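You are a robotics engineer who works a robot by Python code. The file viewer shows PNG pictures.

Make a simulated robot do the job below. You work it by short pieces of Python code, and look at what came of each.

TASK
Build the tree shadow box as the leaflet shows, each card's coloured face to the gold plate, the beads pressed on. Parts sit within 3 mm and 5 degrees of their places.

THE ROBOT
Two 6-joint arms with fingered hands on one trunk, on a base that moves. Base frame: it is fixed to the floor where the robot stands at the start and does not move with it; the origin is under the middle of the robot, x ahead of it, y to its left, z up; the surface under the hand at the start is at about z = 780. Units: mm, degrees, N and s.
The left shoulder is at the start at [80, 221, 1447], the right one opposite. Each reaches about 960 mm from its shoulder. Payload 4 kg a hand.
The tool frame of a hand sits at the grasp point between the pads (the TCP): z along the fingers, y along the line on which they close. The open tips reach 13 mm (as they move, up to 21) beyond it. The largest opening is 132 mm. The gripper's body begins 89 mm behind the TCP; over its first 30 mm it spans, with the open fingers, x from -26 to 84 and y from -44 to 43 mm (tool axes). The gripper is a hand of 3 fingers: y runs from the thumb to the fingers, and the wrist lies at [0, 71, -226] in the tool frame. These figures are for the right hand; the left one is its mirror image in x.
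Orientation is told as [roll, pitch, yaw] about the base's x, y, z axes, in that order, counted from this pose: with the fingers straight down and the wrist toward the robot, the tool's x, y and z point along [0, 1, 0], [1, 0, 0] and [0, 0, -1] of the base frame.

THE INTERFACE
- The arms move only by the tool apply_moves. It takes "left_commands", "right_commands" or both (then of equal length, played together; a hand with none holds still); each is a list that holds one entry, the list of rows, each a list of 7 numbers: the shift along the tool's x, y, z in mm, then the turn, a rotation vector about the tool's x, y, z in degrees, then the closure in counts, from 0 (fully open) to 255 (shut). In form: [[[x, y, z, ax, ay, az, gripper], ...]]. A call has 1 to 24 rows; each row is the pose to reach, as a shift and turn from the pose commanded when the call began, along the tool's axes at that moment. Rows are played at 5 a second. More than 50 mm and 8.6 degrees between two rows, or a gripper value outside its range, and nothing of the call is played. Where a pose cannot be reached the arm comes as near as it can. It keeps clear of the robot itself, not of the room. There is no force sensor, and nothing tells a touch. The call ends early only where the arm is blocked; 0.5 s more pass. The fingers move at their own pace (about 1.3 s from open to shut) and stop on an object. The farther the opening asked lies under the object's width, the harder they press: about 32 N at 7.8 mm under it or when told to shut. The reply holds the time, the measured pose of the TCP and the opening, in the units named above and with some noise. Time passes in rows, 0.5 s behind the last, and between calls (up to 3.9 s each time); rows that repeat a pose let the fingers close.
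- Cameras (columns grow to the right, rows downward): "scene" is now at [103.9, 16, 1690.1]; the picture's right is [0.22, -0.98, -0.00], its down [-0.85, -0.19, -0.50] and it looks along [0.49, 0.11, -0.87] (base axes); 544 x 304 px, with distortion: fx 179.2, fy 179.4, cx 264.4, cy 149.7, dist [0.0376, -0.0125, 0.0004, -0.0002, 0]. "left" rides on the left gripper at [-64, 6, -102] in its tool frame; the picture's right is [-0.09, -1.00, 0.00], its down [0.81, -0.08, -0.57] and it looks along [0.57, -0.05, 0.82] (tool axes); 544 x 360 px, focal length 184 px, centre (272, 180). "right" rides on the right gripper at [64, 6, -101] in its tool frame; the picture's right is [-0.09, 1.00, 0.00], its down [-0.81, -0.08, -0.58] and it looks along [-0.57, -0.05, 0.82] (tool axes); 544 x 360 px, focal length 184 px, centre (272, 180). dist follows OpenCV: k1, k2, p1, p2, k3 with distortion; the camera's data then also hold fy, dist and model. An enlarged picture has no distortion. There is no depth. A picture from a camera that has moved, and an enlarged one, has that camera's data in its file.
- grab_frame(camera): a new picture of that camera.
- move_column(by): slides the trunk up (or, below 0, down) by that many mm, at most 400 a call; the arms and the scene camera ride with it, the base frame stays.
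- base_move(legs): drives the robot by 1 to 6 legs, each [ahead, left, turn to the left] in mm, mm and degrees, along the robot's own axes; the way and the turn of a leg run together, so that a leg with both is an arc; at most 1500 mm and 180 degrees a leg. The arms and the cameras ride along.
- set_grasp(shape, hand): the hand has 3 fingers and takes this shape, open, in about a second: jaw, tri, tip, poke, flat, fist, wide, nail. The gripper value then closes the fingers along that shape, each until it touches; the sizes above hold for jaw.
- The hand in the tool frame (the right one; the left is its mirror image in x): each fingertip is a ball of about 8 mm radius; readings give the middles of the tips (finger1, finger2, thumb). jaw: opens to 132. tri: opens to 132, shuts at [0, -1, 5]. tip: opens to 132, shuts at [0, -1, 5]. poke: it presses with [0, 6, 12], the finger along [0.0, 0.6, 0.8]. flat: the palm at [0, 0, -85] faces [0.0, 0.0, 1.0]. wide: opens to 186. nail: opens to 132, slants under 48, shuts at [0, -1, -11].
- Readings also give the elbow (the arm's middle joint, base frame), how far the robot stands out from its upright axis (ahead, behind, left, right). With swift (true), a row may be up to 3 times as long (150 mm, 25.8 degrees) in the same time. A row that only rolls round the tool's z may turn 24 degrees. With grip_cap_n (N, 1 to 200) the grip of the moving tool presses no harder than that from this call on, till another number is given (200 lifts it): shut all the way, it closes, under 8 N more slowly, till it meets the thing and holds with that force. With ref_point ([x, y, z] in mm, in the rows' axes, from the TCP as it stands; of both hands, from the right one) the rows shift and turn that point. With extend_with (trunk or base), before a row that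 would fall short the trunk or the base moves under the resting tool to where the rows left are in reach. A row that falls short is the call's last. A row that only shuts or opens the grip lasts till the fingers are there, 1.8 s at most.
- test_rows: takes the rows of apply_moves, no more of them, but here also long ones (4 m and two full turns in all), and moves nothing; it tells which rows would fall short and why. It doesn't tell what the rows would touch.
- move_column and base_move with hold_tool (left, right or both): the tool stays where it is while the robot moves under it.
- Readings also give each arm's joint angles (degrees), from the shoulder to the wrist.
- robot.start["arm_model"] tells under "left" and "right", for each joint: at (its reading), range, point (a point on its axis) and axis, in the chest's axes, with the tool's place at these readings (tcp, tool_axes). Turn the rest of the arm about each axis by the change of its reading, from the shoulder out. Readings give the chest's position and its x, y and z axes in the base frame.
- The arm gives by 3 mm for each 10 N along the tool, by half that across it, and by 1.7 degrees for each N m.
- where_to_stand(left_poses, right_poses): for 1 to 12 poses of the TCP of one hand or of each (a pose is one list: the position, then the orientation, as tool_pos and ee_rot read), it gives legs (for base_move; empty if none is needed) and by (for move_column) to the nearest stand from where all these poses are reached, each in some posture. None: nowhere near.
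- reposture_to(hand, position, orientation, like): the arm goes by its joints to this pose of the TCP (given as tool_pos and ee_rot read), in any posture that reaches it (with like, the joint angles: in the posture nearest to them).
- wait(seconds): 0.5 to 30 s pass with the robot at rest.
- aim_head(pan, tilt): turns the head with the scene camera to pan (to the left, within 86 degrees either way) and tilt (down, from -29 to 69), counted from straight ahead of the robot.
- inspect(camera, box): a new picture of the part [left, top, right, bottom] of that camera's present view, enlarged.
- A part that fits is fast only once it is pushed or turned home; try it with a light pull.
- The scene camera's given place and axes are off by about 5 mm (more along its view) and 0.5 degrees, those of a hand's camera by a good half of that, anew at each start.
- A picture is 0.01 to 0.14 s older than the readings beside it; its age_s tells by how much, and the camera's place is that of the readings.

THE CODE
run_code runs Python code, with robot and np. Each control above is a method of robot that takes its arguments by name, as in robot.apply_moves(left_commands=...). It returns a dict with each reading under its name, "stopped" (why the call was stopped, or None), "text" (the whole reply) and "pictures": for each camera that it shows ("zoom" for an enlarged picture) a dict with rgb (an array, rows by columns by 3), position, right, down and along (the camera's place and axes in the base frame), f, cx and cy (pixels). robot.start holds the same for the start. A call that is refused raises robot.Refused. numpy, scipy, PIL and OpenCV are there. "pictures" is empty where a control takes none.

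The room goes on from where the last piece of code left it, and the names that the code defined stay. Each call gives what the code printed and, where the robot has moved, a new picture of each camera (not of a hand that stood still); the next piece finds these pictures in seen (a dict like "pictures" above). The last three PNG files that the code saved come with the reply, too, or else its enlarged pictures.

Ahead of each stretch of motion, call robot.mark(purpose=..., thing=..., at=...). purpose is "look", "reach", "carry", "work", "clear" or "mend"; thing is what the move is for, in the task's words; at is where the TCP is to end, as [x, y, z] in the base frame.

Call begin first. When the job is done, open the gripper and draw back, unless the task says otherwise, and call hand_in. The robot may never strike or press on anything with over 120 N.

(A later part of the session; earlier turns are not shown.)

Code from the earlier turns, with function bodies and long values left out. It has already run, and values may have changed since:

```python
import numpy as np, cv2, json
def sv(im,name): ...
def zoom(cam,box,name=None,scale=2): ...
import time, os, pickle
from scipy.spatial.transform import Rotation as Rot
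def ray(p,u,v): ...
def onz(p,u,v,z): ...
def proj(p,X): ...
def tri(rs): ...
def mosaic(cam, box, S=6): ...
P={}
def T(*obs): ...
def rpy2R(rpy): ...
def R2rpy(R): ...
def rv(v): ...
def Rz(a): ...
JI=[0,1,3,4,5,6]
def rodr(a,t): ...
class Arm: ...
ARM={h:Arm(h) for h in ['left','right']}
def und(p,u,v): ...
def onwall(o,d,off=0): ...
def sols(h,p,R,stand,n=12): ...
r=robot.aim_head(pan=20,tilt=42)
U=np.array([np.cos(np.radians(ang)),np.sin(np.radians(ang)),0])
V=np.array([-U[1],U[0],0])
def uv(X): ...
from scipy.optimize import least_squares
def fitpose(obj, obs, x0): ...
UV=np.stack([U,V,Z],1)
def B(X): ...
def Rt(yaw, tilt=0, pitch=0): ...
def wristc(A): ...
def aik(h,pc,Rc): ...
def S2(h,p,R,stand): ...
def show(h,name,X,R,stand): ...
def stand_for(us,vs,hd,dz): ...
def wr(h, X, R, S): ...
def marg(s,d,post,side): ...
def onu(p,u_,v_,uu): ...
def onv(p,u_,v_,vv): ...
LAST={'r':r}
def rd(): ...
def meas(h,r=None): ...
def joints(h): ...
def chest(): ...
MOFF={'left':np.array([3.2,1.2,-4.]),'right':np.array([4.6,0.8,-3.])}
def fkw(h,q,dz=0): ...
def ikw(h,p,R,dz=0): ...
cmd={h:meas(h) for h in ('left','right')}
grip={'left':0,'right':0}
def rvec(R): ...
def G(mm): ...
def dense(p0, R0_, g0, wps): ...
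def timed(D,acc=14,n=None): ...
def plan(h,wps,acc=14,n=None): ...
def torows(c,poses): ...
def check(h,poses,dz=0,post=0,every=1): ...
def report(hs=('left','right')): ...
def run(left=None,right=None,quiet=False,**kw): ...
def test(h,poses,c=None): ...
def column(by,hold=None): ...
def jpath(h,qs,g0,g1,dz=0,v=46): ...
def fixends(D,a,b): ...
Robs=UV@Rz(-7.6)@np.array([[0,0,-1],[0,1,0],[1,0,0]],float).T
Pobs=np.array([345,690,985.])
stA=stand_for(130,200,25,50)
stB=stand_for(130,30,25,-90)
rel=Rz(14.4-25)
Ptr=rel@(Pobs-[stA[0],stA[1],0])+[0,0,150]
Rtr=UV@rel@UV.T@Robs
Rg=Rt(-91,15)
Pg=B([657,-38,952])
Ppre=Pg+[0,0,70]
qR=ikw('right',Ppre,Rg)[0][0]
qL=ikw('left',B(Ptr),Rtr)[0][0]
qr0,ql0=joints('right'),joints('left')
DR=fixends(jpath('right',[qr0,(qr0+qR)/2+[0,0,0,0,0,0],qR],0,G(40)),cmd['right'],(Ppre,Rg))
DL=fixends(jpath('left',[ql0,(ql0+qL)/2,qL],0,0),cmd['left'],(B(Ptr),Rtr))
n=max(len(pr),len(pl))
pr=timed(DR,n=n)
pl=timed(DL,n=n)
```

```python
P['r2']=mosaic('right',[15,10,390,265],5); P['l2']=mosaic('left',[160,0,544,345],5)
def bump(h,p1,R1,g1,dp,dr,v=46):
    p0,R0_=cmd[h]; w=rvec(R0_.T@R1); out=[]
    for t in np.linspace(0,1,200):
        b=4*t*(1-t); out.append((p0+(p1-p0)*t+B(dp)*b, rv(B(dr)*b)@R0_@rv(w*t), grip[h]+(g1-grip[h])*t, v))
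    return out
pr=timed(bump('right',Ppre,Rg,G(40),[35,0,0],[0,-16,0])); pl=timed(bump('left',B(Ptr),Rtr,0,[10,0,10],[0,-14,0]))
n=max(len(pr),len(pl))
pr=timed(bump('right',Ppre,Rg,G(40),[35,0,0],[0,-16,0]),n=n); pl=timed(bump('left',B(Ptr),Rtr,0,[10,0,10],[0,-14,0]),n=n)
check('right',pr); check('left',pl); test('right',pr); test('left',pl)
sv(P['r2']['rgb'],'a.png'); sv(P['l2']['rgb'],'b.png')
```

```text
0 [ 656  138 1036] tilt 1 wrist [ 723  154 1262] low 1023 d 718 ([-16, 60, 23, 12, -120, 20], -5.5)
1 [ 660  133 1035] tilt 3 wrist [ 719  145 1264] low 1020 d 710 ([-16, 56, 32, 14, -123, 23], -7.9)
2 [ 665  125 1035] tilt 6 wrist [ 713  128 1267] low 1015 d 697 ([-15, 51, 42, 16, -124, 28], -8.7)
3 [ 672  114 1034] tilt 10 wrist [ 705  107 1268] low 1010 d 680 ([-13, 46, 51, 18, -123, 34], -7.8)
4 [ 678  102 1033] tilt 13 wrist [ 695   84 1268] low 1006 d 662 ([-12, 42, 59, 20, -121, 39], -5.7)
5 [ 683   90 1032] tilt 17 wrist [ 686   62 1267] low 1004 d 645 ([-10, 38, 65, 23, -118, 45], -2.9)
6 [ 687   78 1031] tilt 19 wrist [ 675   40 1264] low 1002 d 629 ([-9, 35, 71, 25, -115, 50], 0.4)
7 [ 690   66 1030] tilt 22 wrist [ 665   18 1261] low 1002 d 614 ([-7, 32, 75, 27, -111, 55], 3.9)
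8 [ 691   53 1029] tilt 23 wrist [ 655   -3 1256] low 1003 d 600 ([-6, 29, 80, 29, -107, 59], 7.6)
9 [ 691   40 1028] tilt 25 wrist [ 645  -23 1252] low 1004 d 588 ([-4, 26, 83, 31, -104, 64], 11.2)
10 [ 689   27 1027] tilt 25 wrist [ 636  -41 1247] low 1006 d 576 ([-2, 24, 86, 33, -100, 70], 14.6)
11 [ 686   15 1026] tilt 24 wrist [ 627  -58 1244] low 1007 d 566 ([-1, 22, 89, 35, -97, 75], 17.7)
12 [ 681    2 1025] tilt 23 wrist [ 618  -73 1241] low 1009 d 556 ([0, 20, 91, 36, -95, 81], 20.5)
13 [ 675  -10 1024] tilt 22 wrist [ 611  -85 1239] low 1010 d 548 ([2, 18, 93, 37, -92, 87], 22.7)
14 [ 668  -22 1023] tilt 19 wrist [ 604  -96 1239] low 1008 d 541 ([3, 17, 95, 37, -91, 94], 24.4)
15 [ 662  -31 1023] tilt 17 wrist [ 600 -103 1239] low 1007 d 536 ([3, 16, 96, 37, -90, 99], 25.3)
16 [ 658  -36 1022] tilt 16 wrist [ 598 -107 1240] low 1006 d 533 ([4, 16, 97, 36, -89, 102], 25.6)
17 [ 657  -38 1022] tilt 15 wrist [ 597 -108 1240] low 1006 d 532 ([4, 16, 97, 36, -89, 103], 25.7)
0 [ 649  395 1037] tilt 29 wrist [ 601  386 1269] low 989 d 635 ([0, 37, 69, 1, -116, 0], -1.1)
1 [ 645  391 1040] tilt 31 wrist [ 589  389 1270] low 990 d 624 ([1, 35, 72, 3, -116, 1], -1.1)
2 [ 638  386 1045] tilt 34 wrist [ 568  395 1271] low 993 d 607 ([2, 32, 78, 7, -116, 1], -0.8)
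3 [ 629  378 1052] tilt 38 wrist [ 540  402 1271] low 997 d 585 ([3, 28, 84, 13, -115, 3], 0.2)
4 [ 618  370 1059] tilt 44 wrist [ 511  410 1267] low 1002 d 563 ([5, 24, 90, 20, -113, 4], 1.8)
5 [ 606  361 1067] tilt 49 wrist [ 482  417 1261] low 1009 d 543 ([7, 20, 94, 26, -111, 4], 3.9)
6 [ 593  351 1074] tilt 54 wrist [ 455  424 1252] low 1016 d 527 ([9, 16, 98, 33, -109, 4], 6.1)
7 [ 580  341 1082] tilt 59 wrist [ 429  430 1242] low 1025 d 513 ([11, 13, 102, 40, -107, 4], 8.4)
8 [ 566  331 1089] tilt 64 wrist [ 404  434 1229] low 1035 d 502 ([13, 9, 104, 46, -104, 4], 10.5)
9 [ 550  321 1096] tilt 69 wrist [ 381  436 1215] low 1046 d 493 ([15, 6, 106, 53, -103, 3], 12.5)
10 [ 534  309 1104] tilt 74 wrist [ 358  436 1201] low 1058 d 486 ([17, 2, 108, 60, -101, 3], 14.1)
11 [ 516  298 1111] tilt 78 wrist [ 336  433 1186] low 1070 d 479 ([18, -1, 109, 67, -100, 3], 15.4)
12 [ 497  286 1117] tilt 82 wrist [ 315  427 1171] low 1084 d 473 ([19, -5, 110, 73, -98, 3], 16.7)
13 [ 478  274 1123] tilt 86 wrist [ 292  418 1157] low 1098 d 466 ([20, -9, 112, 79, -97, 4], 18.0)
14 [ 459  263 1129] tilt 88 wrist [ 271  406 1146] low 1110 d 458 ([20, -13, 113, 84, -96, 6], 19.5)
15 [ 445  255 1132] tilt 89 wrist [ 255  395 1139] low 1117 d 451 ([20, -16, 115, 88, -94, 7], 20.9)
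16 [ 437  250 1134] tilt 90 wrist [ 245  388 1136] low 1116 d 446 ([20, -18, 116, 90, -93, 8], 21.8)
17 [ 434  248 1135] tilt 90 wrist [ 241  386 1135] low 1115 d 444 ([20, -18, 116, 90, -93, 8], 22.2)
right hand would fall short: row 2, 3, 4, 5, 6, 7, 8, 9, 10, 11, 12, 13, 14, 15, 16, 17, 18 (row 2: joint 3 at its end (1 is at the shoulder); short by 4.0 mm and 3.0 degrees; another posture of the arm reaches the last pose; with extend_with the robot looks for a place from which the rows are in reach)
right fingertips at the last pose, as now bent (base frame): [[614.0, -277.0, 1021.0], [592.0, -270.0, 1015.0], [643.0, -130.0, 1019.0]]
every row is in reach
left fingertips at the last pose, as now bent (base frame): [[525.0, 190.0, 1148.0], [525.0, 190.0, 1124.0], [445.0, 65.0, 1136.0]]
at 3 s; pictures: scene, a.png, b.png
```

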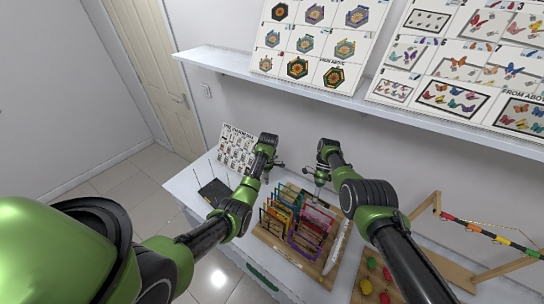

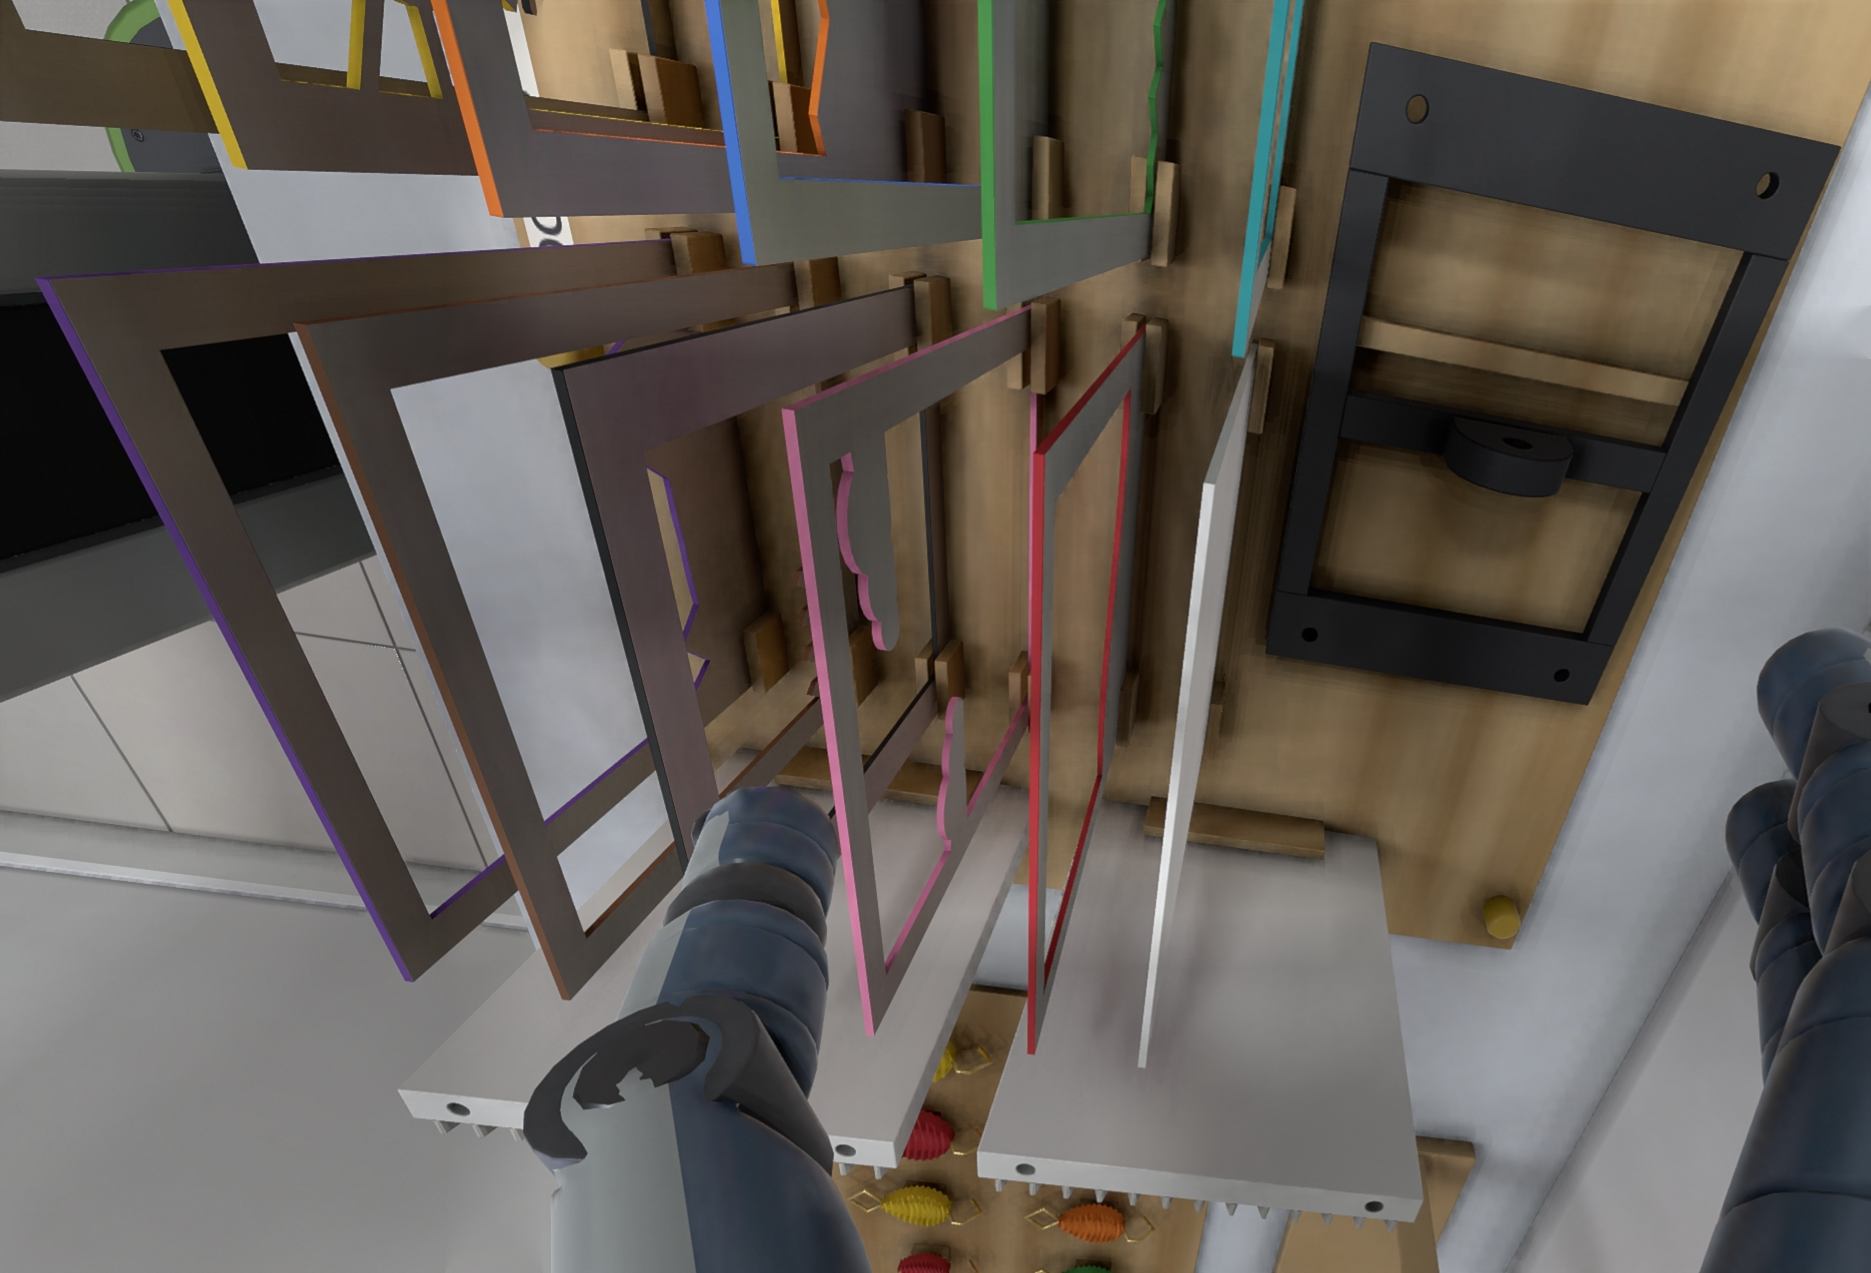

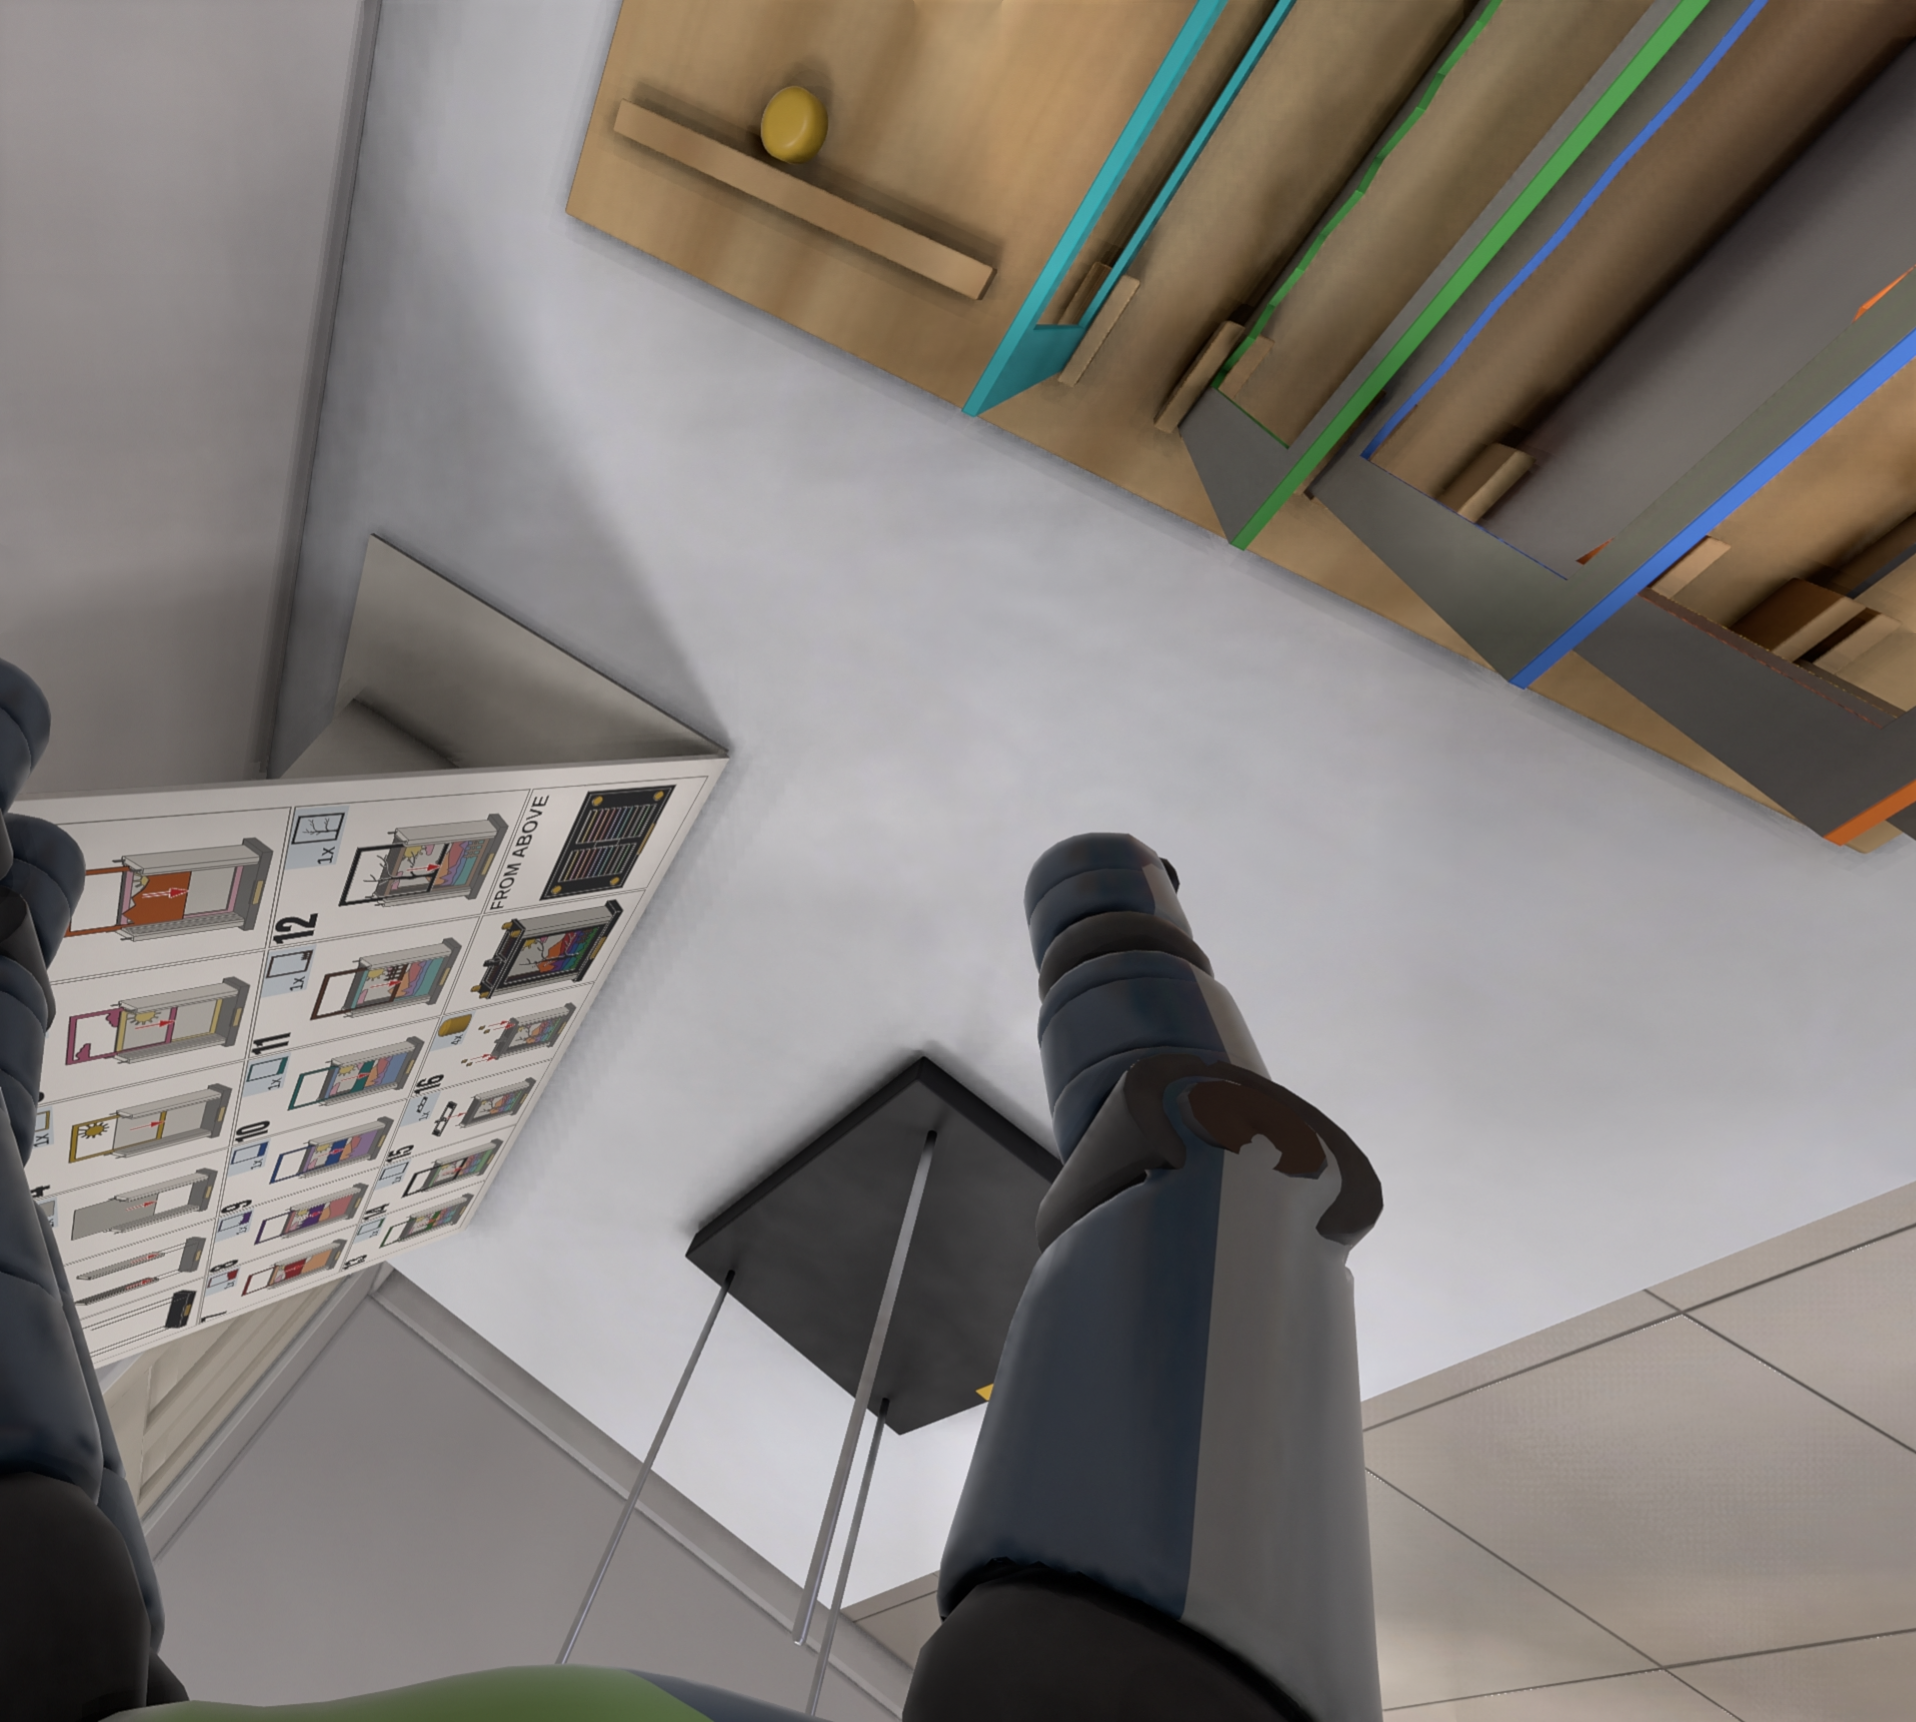

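```python
DR=fixends(jpath('right',[qr0,(qr0+qR)/2+[0,8,0,0,0,0],qR],0,G(40)),cmd['right'],(Ppre,Rg))
pr=timed(DR); pl=timed(bump('left',B(Ptr),Rtr,0,[10,0,10],[0,-17,0]),n=len(pr))
check('right',pr,every=2); check('left',pl,every=3); test('right',pr); test('left',pl)
```

```text
0 [ 659  139 1036] tilt 1 wrist [ 725  156 1262] low 1023 d 721 None
2 [ 686  133 1036] tilt 5 wrist [ 735  140 1267] low 1017 d 720 ([-15, 63, 19, 14, -113, 25], 1.6)
4 [ 723  116 1037] tilt 12 wrist [ 744  109 1273] low 1011 d 713 ([-12, 58, 30, 17, -110, 36], 5.2)
6 [ 747   92 1037] tilt 17 wrist [ 744   74 1274] low 1009 d 698 ([-9, 52, 41, 20, -106, 47], 8.7)
8 [ 757   63 1036] tilt 20 wrist [ 734   36 1270] low 1008 d 677 ([-7, 46, 53, 23, -103, 59], 12.3)
10 [ 750   32 1033] tilt 21 wrist [ 712   -4 1263] low 1008 d 647 ([-4, 38, 65, 27, -99, 71], 15.9)
12 [ 727    2 1028] tilt 20 wrist [ 678  -45 1254] low 1008 d 610 ([-1, 30, 77, 30, -95, 83], 19.5)
14 [ 690  -24 1023] tilt 17 wrist [ 634  -84 1245] low 1008 d 566 ([2, 22, 89, 34, -92, 95], 23.2)
16 [ 661  -37 1022] tilt 15 wrist [ 602 -105 1241] low 1006 d 536 ([4, 16, 96, 36, -90, 102], 25.4)
17 [ 657  -38 1022] tilt 15 wrist [ 597 -108 1240] low 1006 d 532 ([4, 16, 97, 36, -89, 103], 25.7)
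0 [ 649  395 1037] tilt 29 wrist [ 600  386 1269] low 989 d 634 ([0, 36, 69, 1, -116, 0], -1.0)
3 [ 629  379 1052] tilt 39 wrist [ 538  402 1269] low 995 d 583 ([4, 27, 84, 13, -114, 2], 1.1)
6 [ 595  353 1073] tilt 56 wrist [ 451  423 1248] low 1014 d 526 ([9, 15, 99, 32, -107, 3], 8.1)
9 [ 552  322 1095] tilt 71 wrist [ 378  436 1208] low 1043 d 495 ([15, 5, 106, 53, -100, 0], 14.7)
12 [ 499  287 1117] tilt 84 wrist [ 314  428 1164] low 1082 d 477 ([19, -5, 109, 74, -97, 0], 17.7)
15 [ 445  255 1132] tilt 90 wrist [ 255  395 1138] low 1117 d 452 ([20, -16, 115, 88, -94, 6], 20.9)
17 [ 434  248 1135] tilt 90 wrist [ 241  386 1135] low 1115 d 444 ([20, -18, 116, 90, -93, 8], 22.2)
every row is in reach
right fingertips at the last pose, as now bent (base frame): [[614.0, -277.0, 1021.0], [592.0, -270.0, 1015.0], [643.0, -130.0, 1019.0]]
every row is in reach
left fingertips at the last pose, as now bent (base frame): [[525.0, 190.0, 1148.0], [525.0, 190.0, 1124.0], [445.0, 65.0, 1136.0]]
at 3 s; pictures: scene
```

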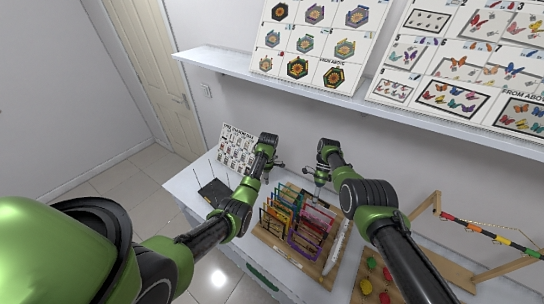

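```python
robot.mark(purpose='reach',thing='the first side wall',at=Pg.round().tolist())
r=run(left=pl,right=pr)
P['r3']=mosaic('right',[90,0,450,330],5); sv(P['r3']['rgb'],'a.png')
P['l3']=mosaic('left',[100,40,460,360],4); sv(P['l3']['rgb'],'b.png')
P['s3']=mosaic('scene',[180,110,365,290],6); sv(P['s3']['rgb'],'c.png')
print(rd()['right_fingertips'])
```

```text
left uv [ 435.25  246.18 1134.7 ] err [ 1.34 -1.75 -0.3 ] rot err [-0.1   0.03  0.1 ] open 131.9 q [ 20.  -18.1 115.4  90.4 -92.5   7.3]
right uv [ 654.27  -40.67 1024.5 ] err [-2.73 -2.67  2.5 ] rot err [ 0.1 -0.2 -0. ] open 38.8 q [  4.1  15.3  97.4  36.3 -89.2 103. ]
t 7.4 chest z 1497.4 stopped None
[[12.2, 28.3, 5.8], [-12.8, 27.8, 5.4], [-0.6, -28.9, 3.9]]
at 7 s; pictures: scene, right, left, a.png, b.png, c.png
```

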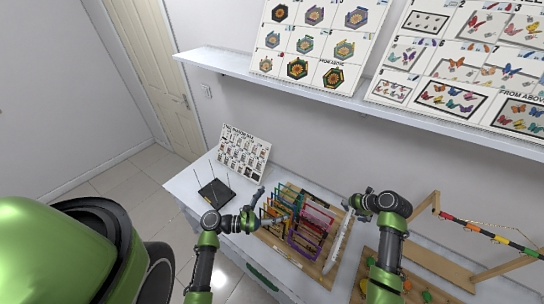

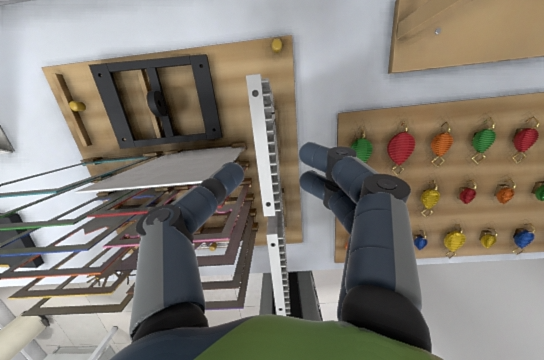

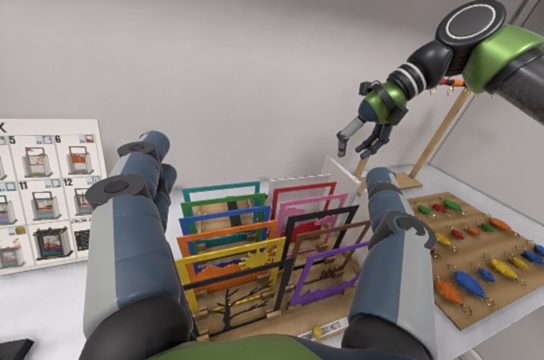

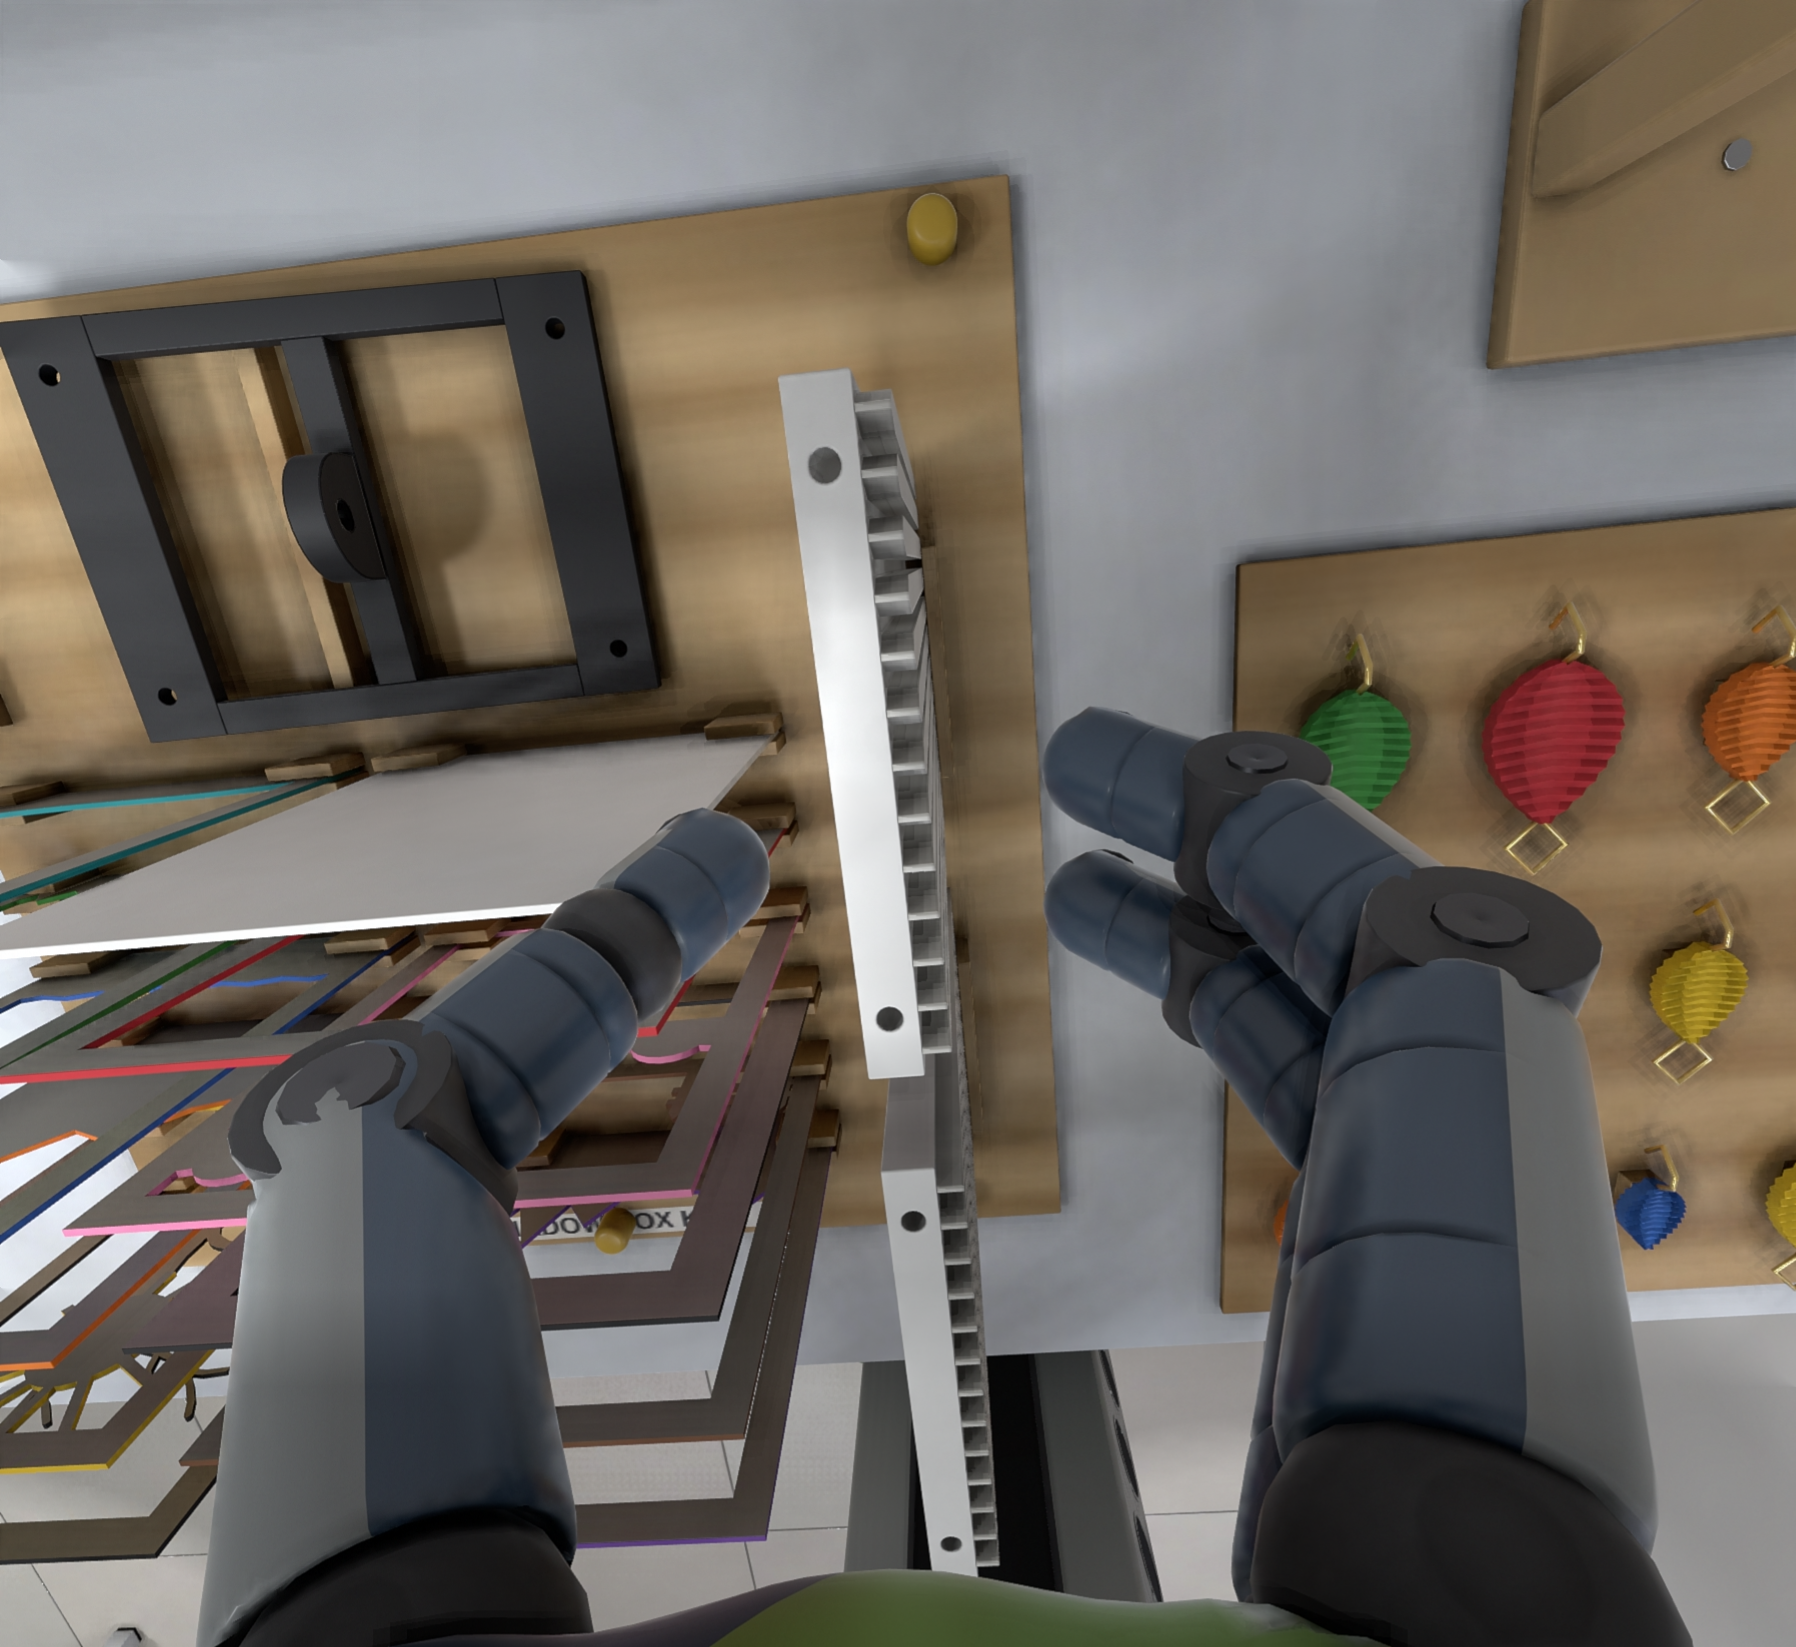

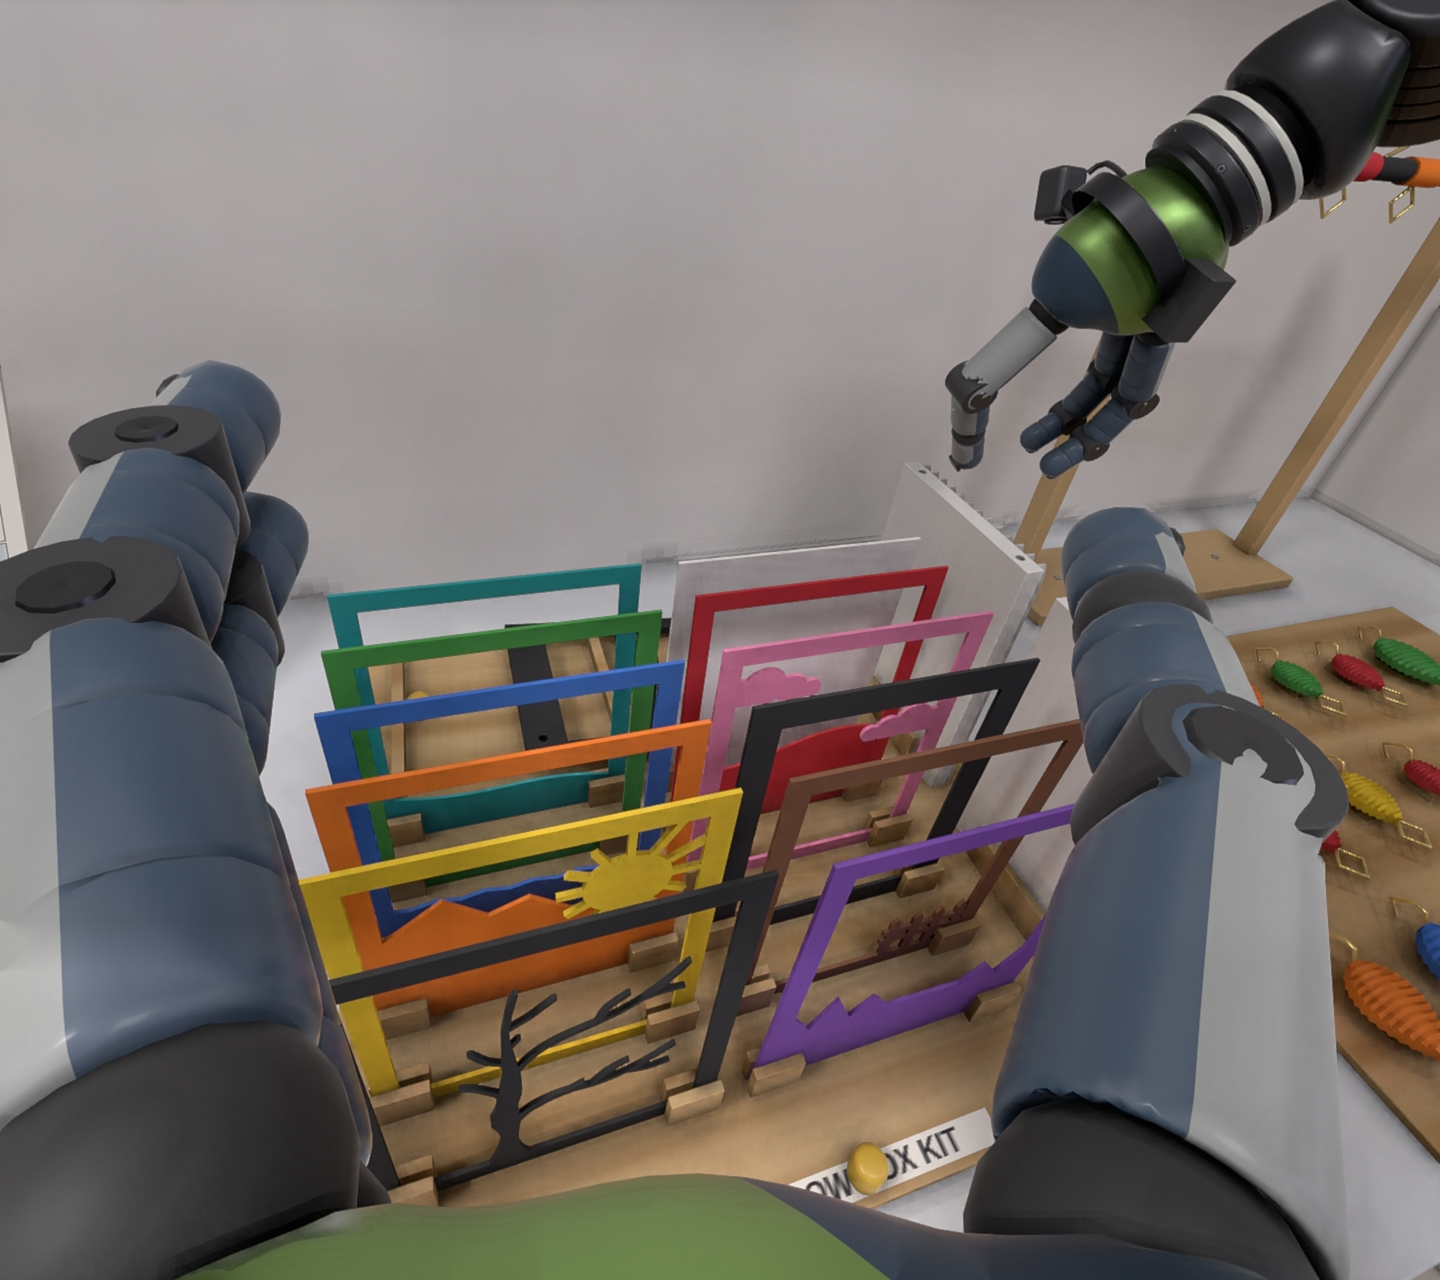

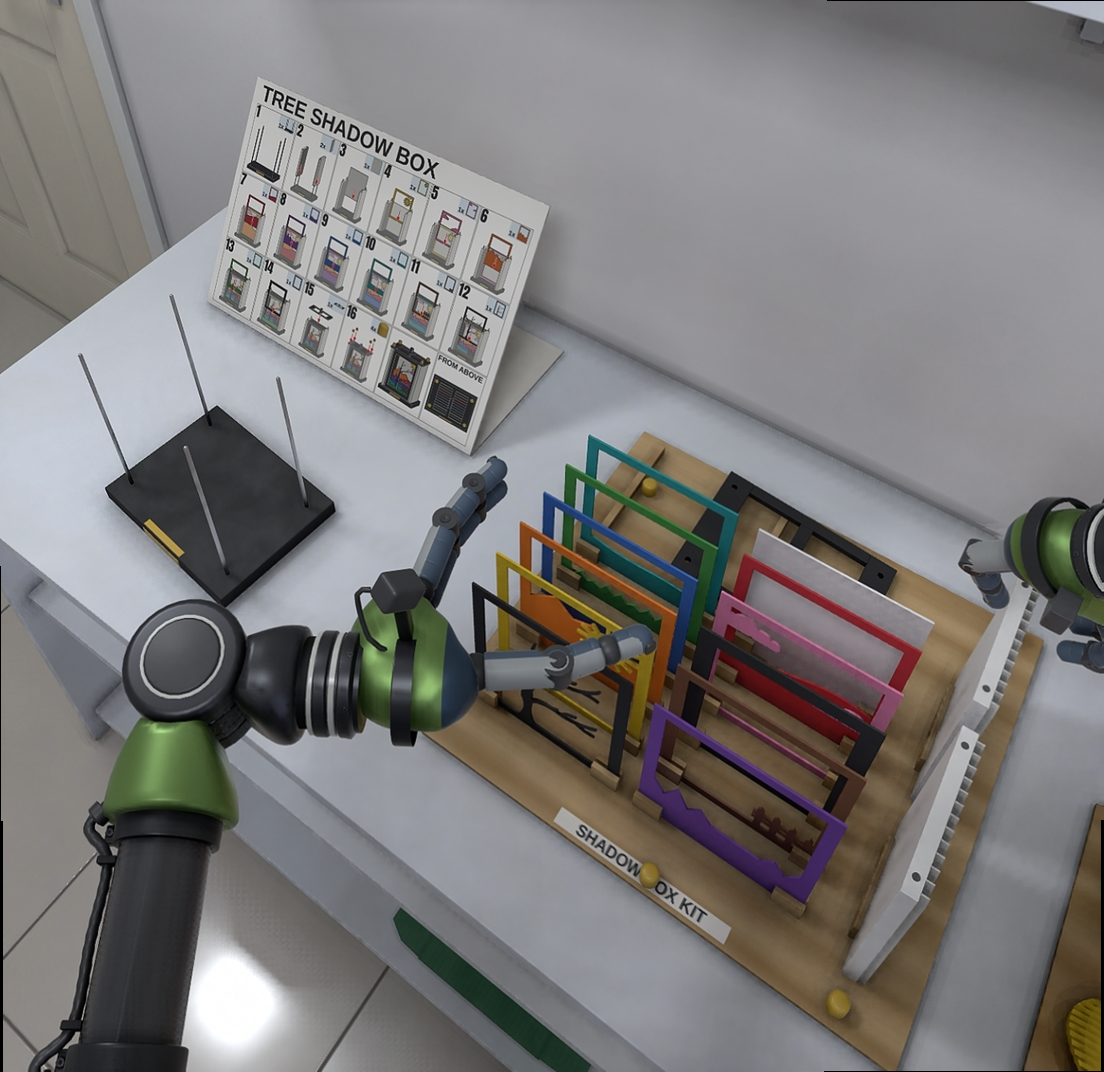

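```python
OBS={}
def add(pic,**kw):
    for k,v in kw.items(): OBS[(pic,k)]=np.array(v,float)
add('r0',F1=(1172,1145),F2=(844,1115),N2=(300,1068),lA=(1213,115),lB=(1543,188),lC=(1337,628),lD=(1111,593),bdFR=(1287,856),teal_R=(1037,376),green_R=(758,325),blue_R=(486,276),orange_R=(192,222),white_L=(1006,509),white_R=(952,1034),red_L=(824,477),red_R=(846,1023),pink_L=(547,432),black_L=(290,389),brown_L=(3,343),brown_R=(390,978),purple_R=(235,963))
add('r2',F1=(1374,1206),F2=(1025,1168),N1=(845,1150),N2=(458,1109),lA=(1417,108),lB=(1767,185),lC=(1561,675),lD=(1309,634),bdFR=(1511,948),teal_R=(1239,356),green_R=(990,308),blue_R=(749,263),orange_R=(496,216),yellow_R=(240,167),white_L=(1209,484),white_R=(1142,1067),red_L=(1039,454),red_R=(1031,1053),pink_L=(789,409),pink_R=(871,1035),black_L=(559,369),brown_L=(300,325),brown_R=(566,998),purple_L=(43,279),purple_R=(410,981))
add('r3',F1=(824,465),F2=(889,1018),N1=(913,1221),N2=(951,1544),lA=(166,696),lB=(48,375),lC=(555,328),lD=(618,648),bdFR=(1007,176),bdNR=(1059,1212),pink_L=(64,1232),pink_R=(696,1191),red_R=(657,1031),black_R=(719,1318),black_L=(124,1350),brown_R=(743,1437),purple_R=(767,1538),yellow_R=(108,1466),orange_R=(51,1365),tree_R=(156,1555))
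add('l0',teal_L=(674,358),green_L=(980,516),blue_L=(1317,688),bdFL=(351,156),cBR=(681,925),cBL=(482,1061),cFL=(665,1219),fBR=(689,975),fBL=(519,1080),fFL=(652,1192),lfL=(305,1025),lfR=(508,643))
add('l2',teal_L=(968,414),green_L=(1236,548),blue_L=(1517,686),orange_L=(1830,842),bdFL=(566,211),cBR=(921,1072),cBL=(686,1254),cFL=(899,1434),fBR=(932,1133),fBL=(731,1273),fFL=(885,1402),tBR=(799,1642),lfL=(469,1224),lfR=(728,757))
add('l3',F1=(922,471),F2=(1020,558),lA=(543,738),teal_L=(328,596),teal_R=(641,565),green_L=(321,651),green_R=(662,612),blue_L=(314,714),blue_R=(685,661),orange_L=(306,790),orange_R=(711,721),yellow_R=(742,790),tree_R=(777,873),white_L=(678,562),white_R=(920,539),red_L=(696,597),red_R=(948,568),pink_L=(723,649),pink_R=(993,614),black_L=(753,707),black_R=(1039,660),brown_L=(793,779),purple_L=(833,867))
add('s0',F2=(1165,612),N1=(1143,663),N2=(1097,779),lB=(915,462),lC=(1060,527),bdFL=(820,418),bdNR=(1077,941),teal_L=(761,415),teal_R=(918,477),green_L=(739,447),green_R=(900,511),blue_L=(719,477),blue_R=(882,544),orange_L=(696,508),orange_R=(863,577),yellow_L=(676,540),yellow_R=(843,611),tree_L=(654,571),tree_R=(823,646),white_L=(940,490),white_R=(1115,558),red_L=(926,514),red_R=(1103,585),pink_L=(906,552),pink_R=(1086,626),black_L=(888,585),black_R=(1068,661),brown_L=(869,624),brown_R=(1050,702),purple_L=(847,661),purple_R=(1033,742),cBL=(362,437),cFL=(257,534),fBL=(357,455),fFL=(282,524),fBR=(475,527),fFR=(403,601),tBL=(279,310),tFL=(188,384),tBR=(417,387),tFR=(329,470),lfL=(332,327))
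add('s1',N1=(1169,748),N2=(1119,885),lB=(922,490),lC=(1074,578),lA=(877,565),bdFL=(828,434),bdNR=(1095,1093),cBL=(388,408),cFL=(271,492),cBR=(507,505),fBL=(379,426),fFL=(297,486),fFR=(396,578),fBR=(478,510),tBL=(338,289),tFL=(242,349),tFR=(351,443),tBR=(449,373),lfL=(379,302))
add('s3',F2=(986,688),N1=(964,745),N2=(916,877),lB=(736,487),lC=(880,575),lA=(686,559),bdFL=(644,432),teal_L=(589,435),teal_R=(739,513),green_L=(566,464),green_R=(719,546),blue_L=(544,492),blue_R=(698,579),orange_L=(521,521),orange_R=(676,613),yellow_L=(497,552),tree_L=(472,582),white_L=(759,529),white_R=(934,622),red_L=(743,554),red_R=(922,652),pink_L=(722,592),pink_R=(903,692),black_L=(702,626),black_R=(885,733),brown_L=(679,665),brown_R=(866,779),purple_L=(655,705),purple_R=(846,825),cBL=(217,406),cFL=(107,487),cFR=(225,594),cBR=(335,504),fBL=(209,422),fFL=(131,482),fFR=(227,573),fBR=(306,505),tBL=(172,296),tFL=(81,355),tFR=(186,447),tBR=(279,378),lfL=(207,299),lfR=(470,454))
CAL={c:np.zeros(6) for c in ('scene','left','right')}; VIEW={}
def axes(p):
    M=np.stack([p['right'],p['down'],p['along']],1); u_,_,vt=np.linalg.svd(M); return u_@vt
def corr(p,e):
    M=axes(p); q=dict(p); q['position']=np.array(p['position'])+M@e[:3]; M=M@rv(e[3:]); q['right'],q['down'],q['along']=M.T; return q
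def C(k): return corr(P[k],CAL[P[k]['cam']]+VIEW.get(k,0))
PT={}
def BA(extra=None,verbose=True):
    pics=sorted({k for k,_ in OBS}); names=sorted({n for _,n in OBS if sum(1 for _,m in OBS if m==n)>=2})
    for n in names:
        if n not in PT: PT[n]=tri([ray(C(k),*v) for (k,m),v in OBS.items() if m==n])[0]
    cams=['scene','left','right']; ni={n:i for i,n in enumerate(names)}
    by={k:[(ni[m],v) for (kk,m),v in OBS.items() if kk==k and m in ni] for k in pics}
    by={k:(np.array([a for a,_ in v],int),np.array([b for _,b in v])) for k,v in by.items()}
    x0=np.r_[np.concatenate([CAL[c] for c in cams]),np.concatenate([VIEW.get(k,np.zeros(6)) for k in pics]),np.concatenate([PT[n] for n in names])]
    sc={'scene':np.array([4,4,6,.4,.4,.4]),'left':np.array([2.2,2.2,3,.25,.25,.25]),'right':np.array([2.2,2.2,3,.25,.25,.25])}; sv_=np.array([.3,.3,.3,.05,.05,.05])
    def un(x): return dict(zip(cams,x[:18].reshape(3,6))),dict(zip(pics,x[18:18+6*len(pics)].reshape(-1,6))),x[18+6*len(pics):].reshape(-1,3)
    def res(x,parts=False):
        cal,vw,X=un(x); rr=[]
        for k in pics:
            e=(proj(corr(P[k],cal[P[k]['cam']]+vw[k]),X[by[k][0]])-by[k][1])/(0.8 if P[k]['cam']=='scene' else 1.2); rr.append(e)
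        if parts: return rr
        rr=[(e/(1+(e**2).sum(1,keepdims=True)/9)**.25).ravel() for e in rr]
        rr+=[cal[c]/sc[c] for c in cams]+[vw[k]/sv_ for k in pics]
        if extra: rr.append(np.array(extra({n:X[i] for n,i in ni.items()})))
        return np.concatenate(rr)
    s=least_squares(res,x0,method='lm'); cal,vw,X=un(s.x); CAL.update(cal); VIEW.update(vw)
    for n,i in ni.items(): PT[n]=X[i]
    cov=np.linalg.inv(s.jac.T@s.jac); sd=np.sqrt(np.diag(cov))
    if verbose:
        for i,c in enumerate(cams): print(c,CAL[c],'+-',sd[6*i:6*i+6])
        for k,e in zip(pics,res(s.x,True)):
            m=np.linalg.norm(e,axis=1); print(k,'rms %.2f'%np.sqrt((m**2).mean()),VIEW[k],[(names[by[k][0][j]],e[j].round(1).tolist()) for j in np.where(m>3)[0]])
    return names
def ex0(X):
    r_=[]
    for k in ('BL','BR','FL','FR'): r_+=list((X['t'+k]-X['f'+k])[:2]/0.4)+[(X['t'+k][2]-X['tBL'][2])/0.2,(X['f'+k][2]-X['fBL'][2])/0.2,(X['c'+k][2]-X['fBL'][2])/0.5]
    for k in ('F2','N1','N2'): r_.append((X[k][2]-X['F1'][2])/0.2)
    return r_
t0=time.time(); names=BA(ex0); print(time.time()-t0)
for n in names: print(n,uv(PT[n]))
```

```text
Traceback (most recent call last):
  File "code25", line 53, in <module>
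    t0=time.time(); names=BA(ex0); print(time.time()-t0)
                          ~~^^^^^
  File "code25", line 40, in BA
    s=least_squares(res,x0,method='lm'); cal,vw,X=un(s.x); CAL.update(cal); VIEW.update(vw)
  File "code25", line 38, in res
    if extra: rr.append(np.array(extra({n:X[i] for n,i in ni.items()})))
                                 ~~~~~^^^^^^^^^^^^^^^^^^^^^^^^^^^^^^^^
  File "code25", line 50, in ex0
    for k in ('BL','BR','FL','FR'): r_+=list((X['t'+k]-X['f'+k])[:2]/0.4)+[(X['t'+k][2]-X['tBL'][2])/0.2,(X['f'+k][2]-X['fBL'][2])/0.2,(X['c'+k][2]-X['fBL'][2])/0.5]
                                                                                                                                        ~^^^^^^^
KeyError: 'cFR'
at 7 s; pictures: none, as the robot has not moved
```

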